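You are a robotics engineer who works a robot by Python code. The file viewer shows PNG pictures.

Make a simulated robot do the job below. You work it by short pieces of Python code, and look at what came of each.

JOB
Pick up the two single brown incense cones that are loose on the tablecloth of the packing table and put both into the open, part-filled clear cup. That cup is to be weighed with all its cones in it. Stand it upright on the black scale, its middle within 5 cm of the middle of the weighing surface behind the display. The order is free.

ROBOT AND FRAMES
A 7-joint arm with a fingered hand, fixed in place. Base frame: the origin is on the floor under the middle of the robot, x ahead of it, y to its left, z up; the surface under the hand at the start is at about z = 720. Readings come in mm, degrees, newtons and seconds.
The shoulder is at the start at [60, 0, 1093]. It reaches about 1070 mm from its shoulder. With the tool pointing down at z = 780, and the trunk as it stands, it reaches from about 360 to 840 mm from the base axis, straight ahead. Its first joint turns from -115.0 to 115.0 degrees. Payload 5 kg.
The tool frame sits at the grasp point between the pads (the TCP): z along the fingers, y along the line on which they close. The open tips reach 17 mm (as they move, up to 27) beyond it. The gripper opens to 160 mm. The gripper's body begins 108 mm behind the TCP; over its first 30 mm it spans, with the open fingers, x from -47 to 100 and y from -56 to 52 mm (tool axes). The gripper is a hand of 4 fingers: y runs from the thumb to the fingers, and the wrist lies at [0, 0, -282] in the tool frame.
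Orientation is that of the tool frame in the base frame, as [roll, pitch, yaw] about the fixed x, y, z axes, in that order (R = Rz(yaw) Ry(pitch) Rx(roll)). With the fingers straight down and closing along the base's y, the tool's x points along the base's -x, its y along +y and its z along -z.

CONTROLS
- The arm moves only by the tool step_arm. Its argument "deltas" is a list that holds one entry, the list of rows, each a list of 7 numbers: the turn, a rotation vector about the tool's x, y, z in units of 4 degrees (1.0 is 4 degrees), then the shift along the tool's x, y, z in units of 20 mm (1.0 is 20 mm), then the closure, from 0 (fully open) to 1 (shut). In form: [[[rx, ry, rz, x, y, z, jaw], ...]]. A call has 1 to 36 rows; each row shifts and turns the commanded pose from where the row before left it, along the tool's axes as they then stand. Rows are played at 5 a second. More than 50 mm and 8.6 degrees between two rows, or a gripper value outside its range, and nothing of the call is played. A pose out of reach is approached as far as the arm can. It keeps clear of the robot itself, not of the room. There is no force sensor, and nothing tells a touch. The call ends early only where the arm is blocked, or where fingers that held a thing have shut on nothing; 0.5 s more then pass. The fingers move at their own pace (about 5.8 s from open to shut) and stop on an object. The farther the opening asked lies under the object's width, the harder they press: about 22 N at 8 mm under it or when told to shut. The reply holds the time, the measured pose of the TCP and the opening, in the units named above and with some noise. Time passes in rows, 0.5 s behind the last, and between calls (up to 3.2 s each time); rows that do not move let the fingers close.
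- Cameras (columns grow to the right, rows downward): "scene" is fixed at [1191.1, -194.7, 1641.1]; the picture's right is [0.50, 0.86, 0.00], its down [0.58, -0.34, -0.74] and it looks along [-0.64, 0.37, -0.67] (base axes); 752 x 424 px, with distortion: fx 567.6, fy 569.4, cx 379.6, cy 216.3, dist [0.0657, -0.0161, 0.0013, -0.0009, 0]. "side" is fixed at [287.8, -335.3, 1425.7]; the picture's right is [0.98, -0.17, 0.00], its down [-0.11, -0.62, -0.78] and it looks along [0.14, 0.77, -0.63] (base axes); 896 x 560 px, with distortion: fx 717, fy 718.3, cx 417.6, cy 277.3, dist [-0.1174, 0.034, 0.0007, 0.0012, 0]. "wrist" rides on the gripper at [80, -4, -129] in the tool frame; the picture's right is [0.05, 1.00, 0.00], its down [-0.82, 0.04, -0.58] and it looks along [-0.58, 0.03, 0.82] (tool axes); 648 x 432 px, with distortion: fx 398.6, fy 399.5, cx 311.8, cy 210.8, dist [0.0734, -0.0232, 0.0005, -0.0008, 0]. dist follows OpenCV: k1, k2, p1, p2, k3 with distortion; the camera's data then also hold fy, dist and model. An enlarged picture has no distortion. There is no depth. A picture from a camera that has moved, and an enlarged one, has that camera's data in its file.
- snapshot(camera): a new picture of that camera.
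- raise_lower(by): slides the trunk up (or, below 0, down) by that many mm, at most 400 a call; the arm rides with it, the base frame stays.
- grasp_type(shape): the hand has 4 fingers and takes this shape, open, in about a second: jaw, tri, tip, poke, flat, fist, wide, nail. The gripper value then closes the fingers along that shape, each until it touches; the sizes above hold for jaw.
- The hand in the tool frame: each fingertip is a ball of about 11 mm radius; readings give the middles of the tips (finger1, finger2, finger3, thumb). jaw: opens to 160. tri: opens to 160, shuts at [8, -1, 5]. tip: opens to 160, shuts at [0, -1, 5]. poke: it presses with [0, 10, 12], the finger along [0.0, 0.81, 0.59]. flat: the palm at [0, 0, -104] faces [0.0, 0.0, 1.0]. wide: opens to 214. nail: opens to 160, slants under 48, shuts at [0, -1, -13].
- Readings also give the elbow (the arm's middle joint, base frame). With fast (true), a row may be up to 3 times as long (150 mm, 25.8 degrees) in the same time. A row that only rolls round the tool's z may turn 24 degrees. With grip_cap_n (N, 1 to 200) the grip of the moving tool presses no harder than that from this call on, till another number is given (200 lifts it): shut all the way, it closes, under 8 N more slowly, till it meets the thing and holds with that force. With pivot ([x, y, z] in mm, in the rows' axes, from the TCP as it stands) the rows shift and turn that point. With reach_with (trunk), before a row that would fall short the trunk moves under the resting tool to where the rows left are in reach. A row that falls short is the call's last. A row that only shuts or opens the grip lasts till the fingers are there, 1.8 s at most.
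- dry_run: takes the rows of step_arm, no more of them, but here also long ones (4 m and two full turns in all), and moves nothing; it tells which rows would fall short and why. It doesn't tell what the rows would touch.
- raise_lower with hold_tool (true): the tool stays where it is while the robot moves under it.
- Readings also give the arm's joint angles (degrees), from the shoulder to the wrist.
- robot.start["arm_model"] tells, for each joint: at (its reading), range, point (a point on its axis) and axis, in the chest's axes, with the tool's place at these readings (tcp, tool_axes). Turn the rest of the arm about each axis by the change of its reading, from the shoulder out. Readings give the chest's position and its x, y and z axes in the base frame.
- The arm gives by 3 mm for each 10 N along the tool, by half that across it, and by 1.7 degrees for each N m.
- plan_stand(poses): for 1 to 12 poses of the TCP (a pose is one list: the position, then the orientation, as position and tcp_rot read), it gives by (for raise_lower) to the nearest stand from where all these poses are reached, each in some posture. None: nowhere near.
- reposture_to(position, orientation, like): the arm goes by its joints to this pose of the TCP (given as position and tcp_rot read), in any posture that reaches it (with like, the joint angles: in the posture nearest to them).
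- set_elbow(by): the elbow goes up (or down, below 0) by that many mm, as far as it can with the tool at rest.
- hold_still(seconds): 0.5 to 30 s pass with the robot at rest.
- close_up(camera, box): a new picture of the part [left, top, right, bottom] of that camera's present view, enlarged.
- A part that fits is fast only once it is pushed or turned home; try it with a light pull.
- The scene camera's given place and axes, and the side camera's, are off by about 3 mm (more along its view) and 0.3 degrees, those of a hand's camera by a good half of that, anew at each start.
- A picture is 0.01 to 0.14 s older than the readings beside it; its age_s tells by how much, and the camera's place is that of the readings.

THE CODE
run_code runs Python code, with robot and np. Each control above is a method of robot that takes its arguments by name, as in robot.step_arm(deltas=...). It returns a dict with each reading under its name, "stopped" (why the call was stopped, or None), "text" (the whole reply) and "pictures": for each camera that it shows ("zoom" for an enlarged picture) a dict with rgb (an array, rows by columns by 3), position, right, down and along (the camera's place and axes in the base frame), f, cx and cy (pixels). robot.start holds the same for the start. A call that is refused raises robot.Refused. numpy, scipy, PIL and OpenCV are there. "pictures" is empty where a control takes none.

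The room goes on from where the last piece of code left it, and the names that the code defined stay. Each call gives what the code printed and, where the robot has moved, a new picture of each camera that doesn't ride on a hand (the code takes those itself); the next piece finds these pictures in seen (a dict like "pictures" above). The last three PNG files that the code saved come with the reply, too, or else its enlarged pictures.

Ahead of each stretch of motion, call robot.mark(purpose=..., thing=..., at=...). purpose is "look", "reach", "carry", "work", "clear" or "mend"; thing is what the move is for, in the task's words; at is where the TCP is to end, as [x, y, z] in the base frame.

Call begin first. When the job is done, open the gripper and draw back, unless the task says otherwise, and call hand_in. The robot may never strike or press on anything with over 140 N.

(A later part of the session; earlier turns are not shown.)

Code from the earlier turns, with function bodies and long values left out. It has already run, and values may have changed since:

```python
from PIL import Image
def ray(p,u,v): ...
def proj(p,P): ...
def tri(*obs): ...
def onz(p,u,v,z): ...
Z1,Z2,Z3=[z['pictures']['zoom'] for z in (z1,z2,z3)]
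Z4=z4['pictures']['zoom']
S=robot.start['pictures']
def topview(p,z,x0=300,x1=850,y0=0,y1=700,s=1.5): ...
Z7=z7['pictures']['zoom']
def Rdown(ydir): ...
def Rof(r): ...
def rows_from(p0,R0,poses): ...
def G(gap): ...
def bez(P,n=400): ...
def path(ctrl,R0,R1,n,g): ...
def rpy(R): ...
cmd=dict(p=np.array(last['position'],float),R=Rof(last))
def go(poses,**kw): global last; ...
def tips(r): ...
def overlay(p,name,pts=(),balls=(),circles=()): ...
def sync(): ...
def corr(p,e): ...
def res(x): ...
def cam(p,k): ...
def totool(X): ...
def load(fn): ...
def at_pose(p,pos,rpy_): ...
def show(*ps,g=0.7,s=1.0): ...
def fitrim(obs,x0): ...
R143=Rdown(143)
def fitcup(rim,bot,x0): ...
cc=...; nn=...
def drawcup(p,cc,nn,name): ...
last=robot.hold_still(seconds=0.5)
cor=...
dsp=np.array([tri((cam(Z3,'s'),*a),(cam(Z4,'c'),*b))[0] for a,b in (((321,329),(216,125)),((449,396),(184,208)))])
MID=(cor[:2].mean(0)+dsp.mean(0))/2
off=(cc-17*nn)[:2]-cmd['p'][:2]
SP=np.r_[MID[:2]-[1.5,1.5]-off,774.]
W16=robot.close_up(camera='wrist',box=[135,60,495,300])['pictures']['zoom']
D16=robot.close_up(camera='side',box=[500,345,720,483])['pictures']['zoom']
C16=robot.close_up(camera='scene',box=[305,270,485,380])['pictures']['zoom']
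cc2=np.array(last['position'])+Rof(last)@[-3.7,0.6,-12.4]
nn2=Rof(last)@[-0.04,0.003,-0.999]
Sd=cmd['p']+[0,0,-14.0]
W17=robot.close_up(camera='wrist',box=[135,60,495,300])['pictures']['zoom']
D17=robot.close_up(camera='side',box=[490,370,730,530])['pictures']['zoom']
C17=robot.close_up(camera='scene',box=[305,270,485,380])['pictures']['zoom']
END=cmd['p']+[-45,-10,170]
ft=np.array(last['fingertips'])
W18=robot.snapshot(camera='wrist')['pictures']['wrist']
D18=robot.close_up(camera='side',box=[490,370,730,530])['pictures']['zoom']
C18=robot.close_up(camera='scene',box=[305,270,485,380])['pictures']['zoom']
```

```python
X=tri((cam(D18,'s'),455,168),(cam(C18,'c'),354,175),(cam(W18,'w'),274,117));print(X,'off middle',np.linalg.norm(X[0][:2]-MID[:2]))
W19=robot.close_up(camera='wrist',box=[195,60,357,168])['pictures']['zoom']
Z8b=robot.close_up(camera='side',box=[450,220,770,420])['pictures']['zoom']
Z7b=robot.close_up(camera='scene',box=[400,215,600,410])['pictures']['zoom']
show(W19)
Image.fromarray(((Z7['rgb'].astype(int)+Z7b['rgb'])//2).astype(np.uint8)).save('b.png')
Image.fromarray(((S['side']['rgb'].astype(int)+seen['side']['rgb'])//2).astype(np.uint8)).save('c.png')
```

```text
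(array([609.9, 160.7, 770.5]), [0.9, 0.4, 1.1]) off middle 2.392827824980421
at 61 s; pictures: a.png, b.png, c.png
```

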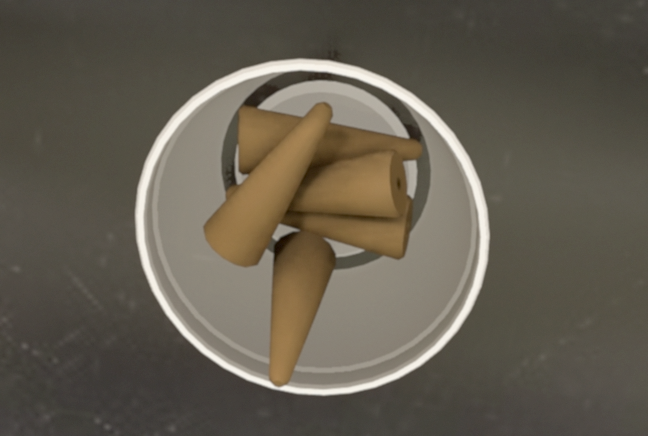

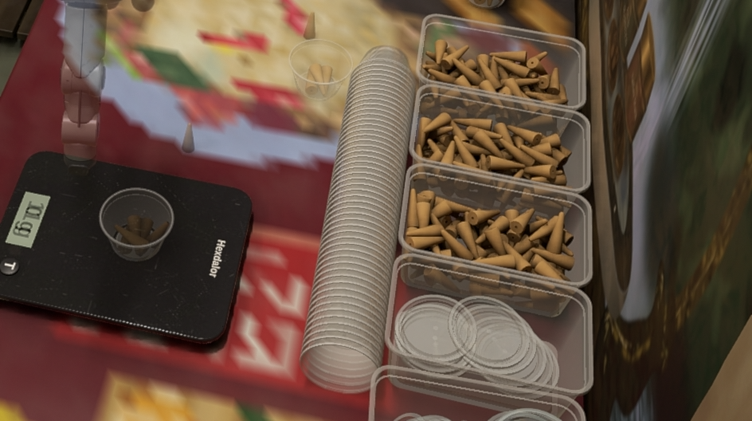

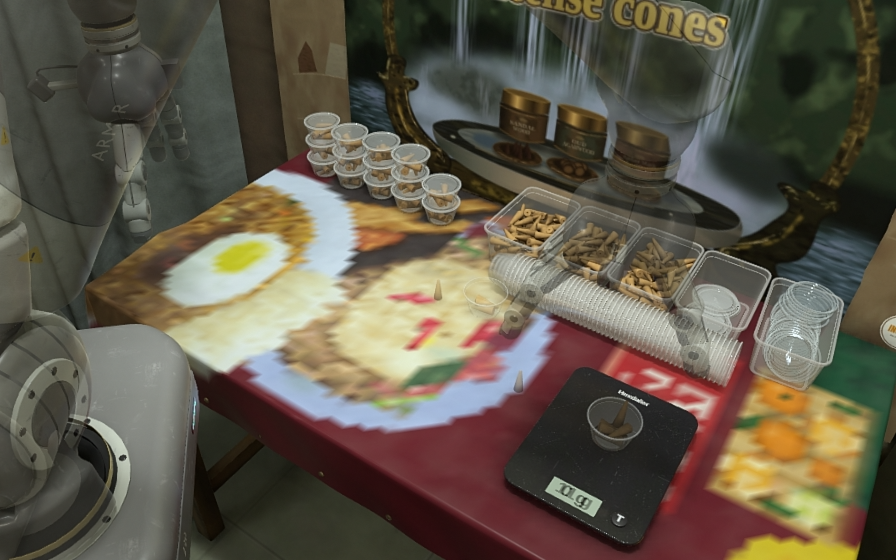

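Request:
hand_in()

```text
Handed in.
```

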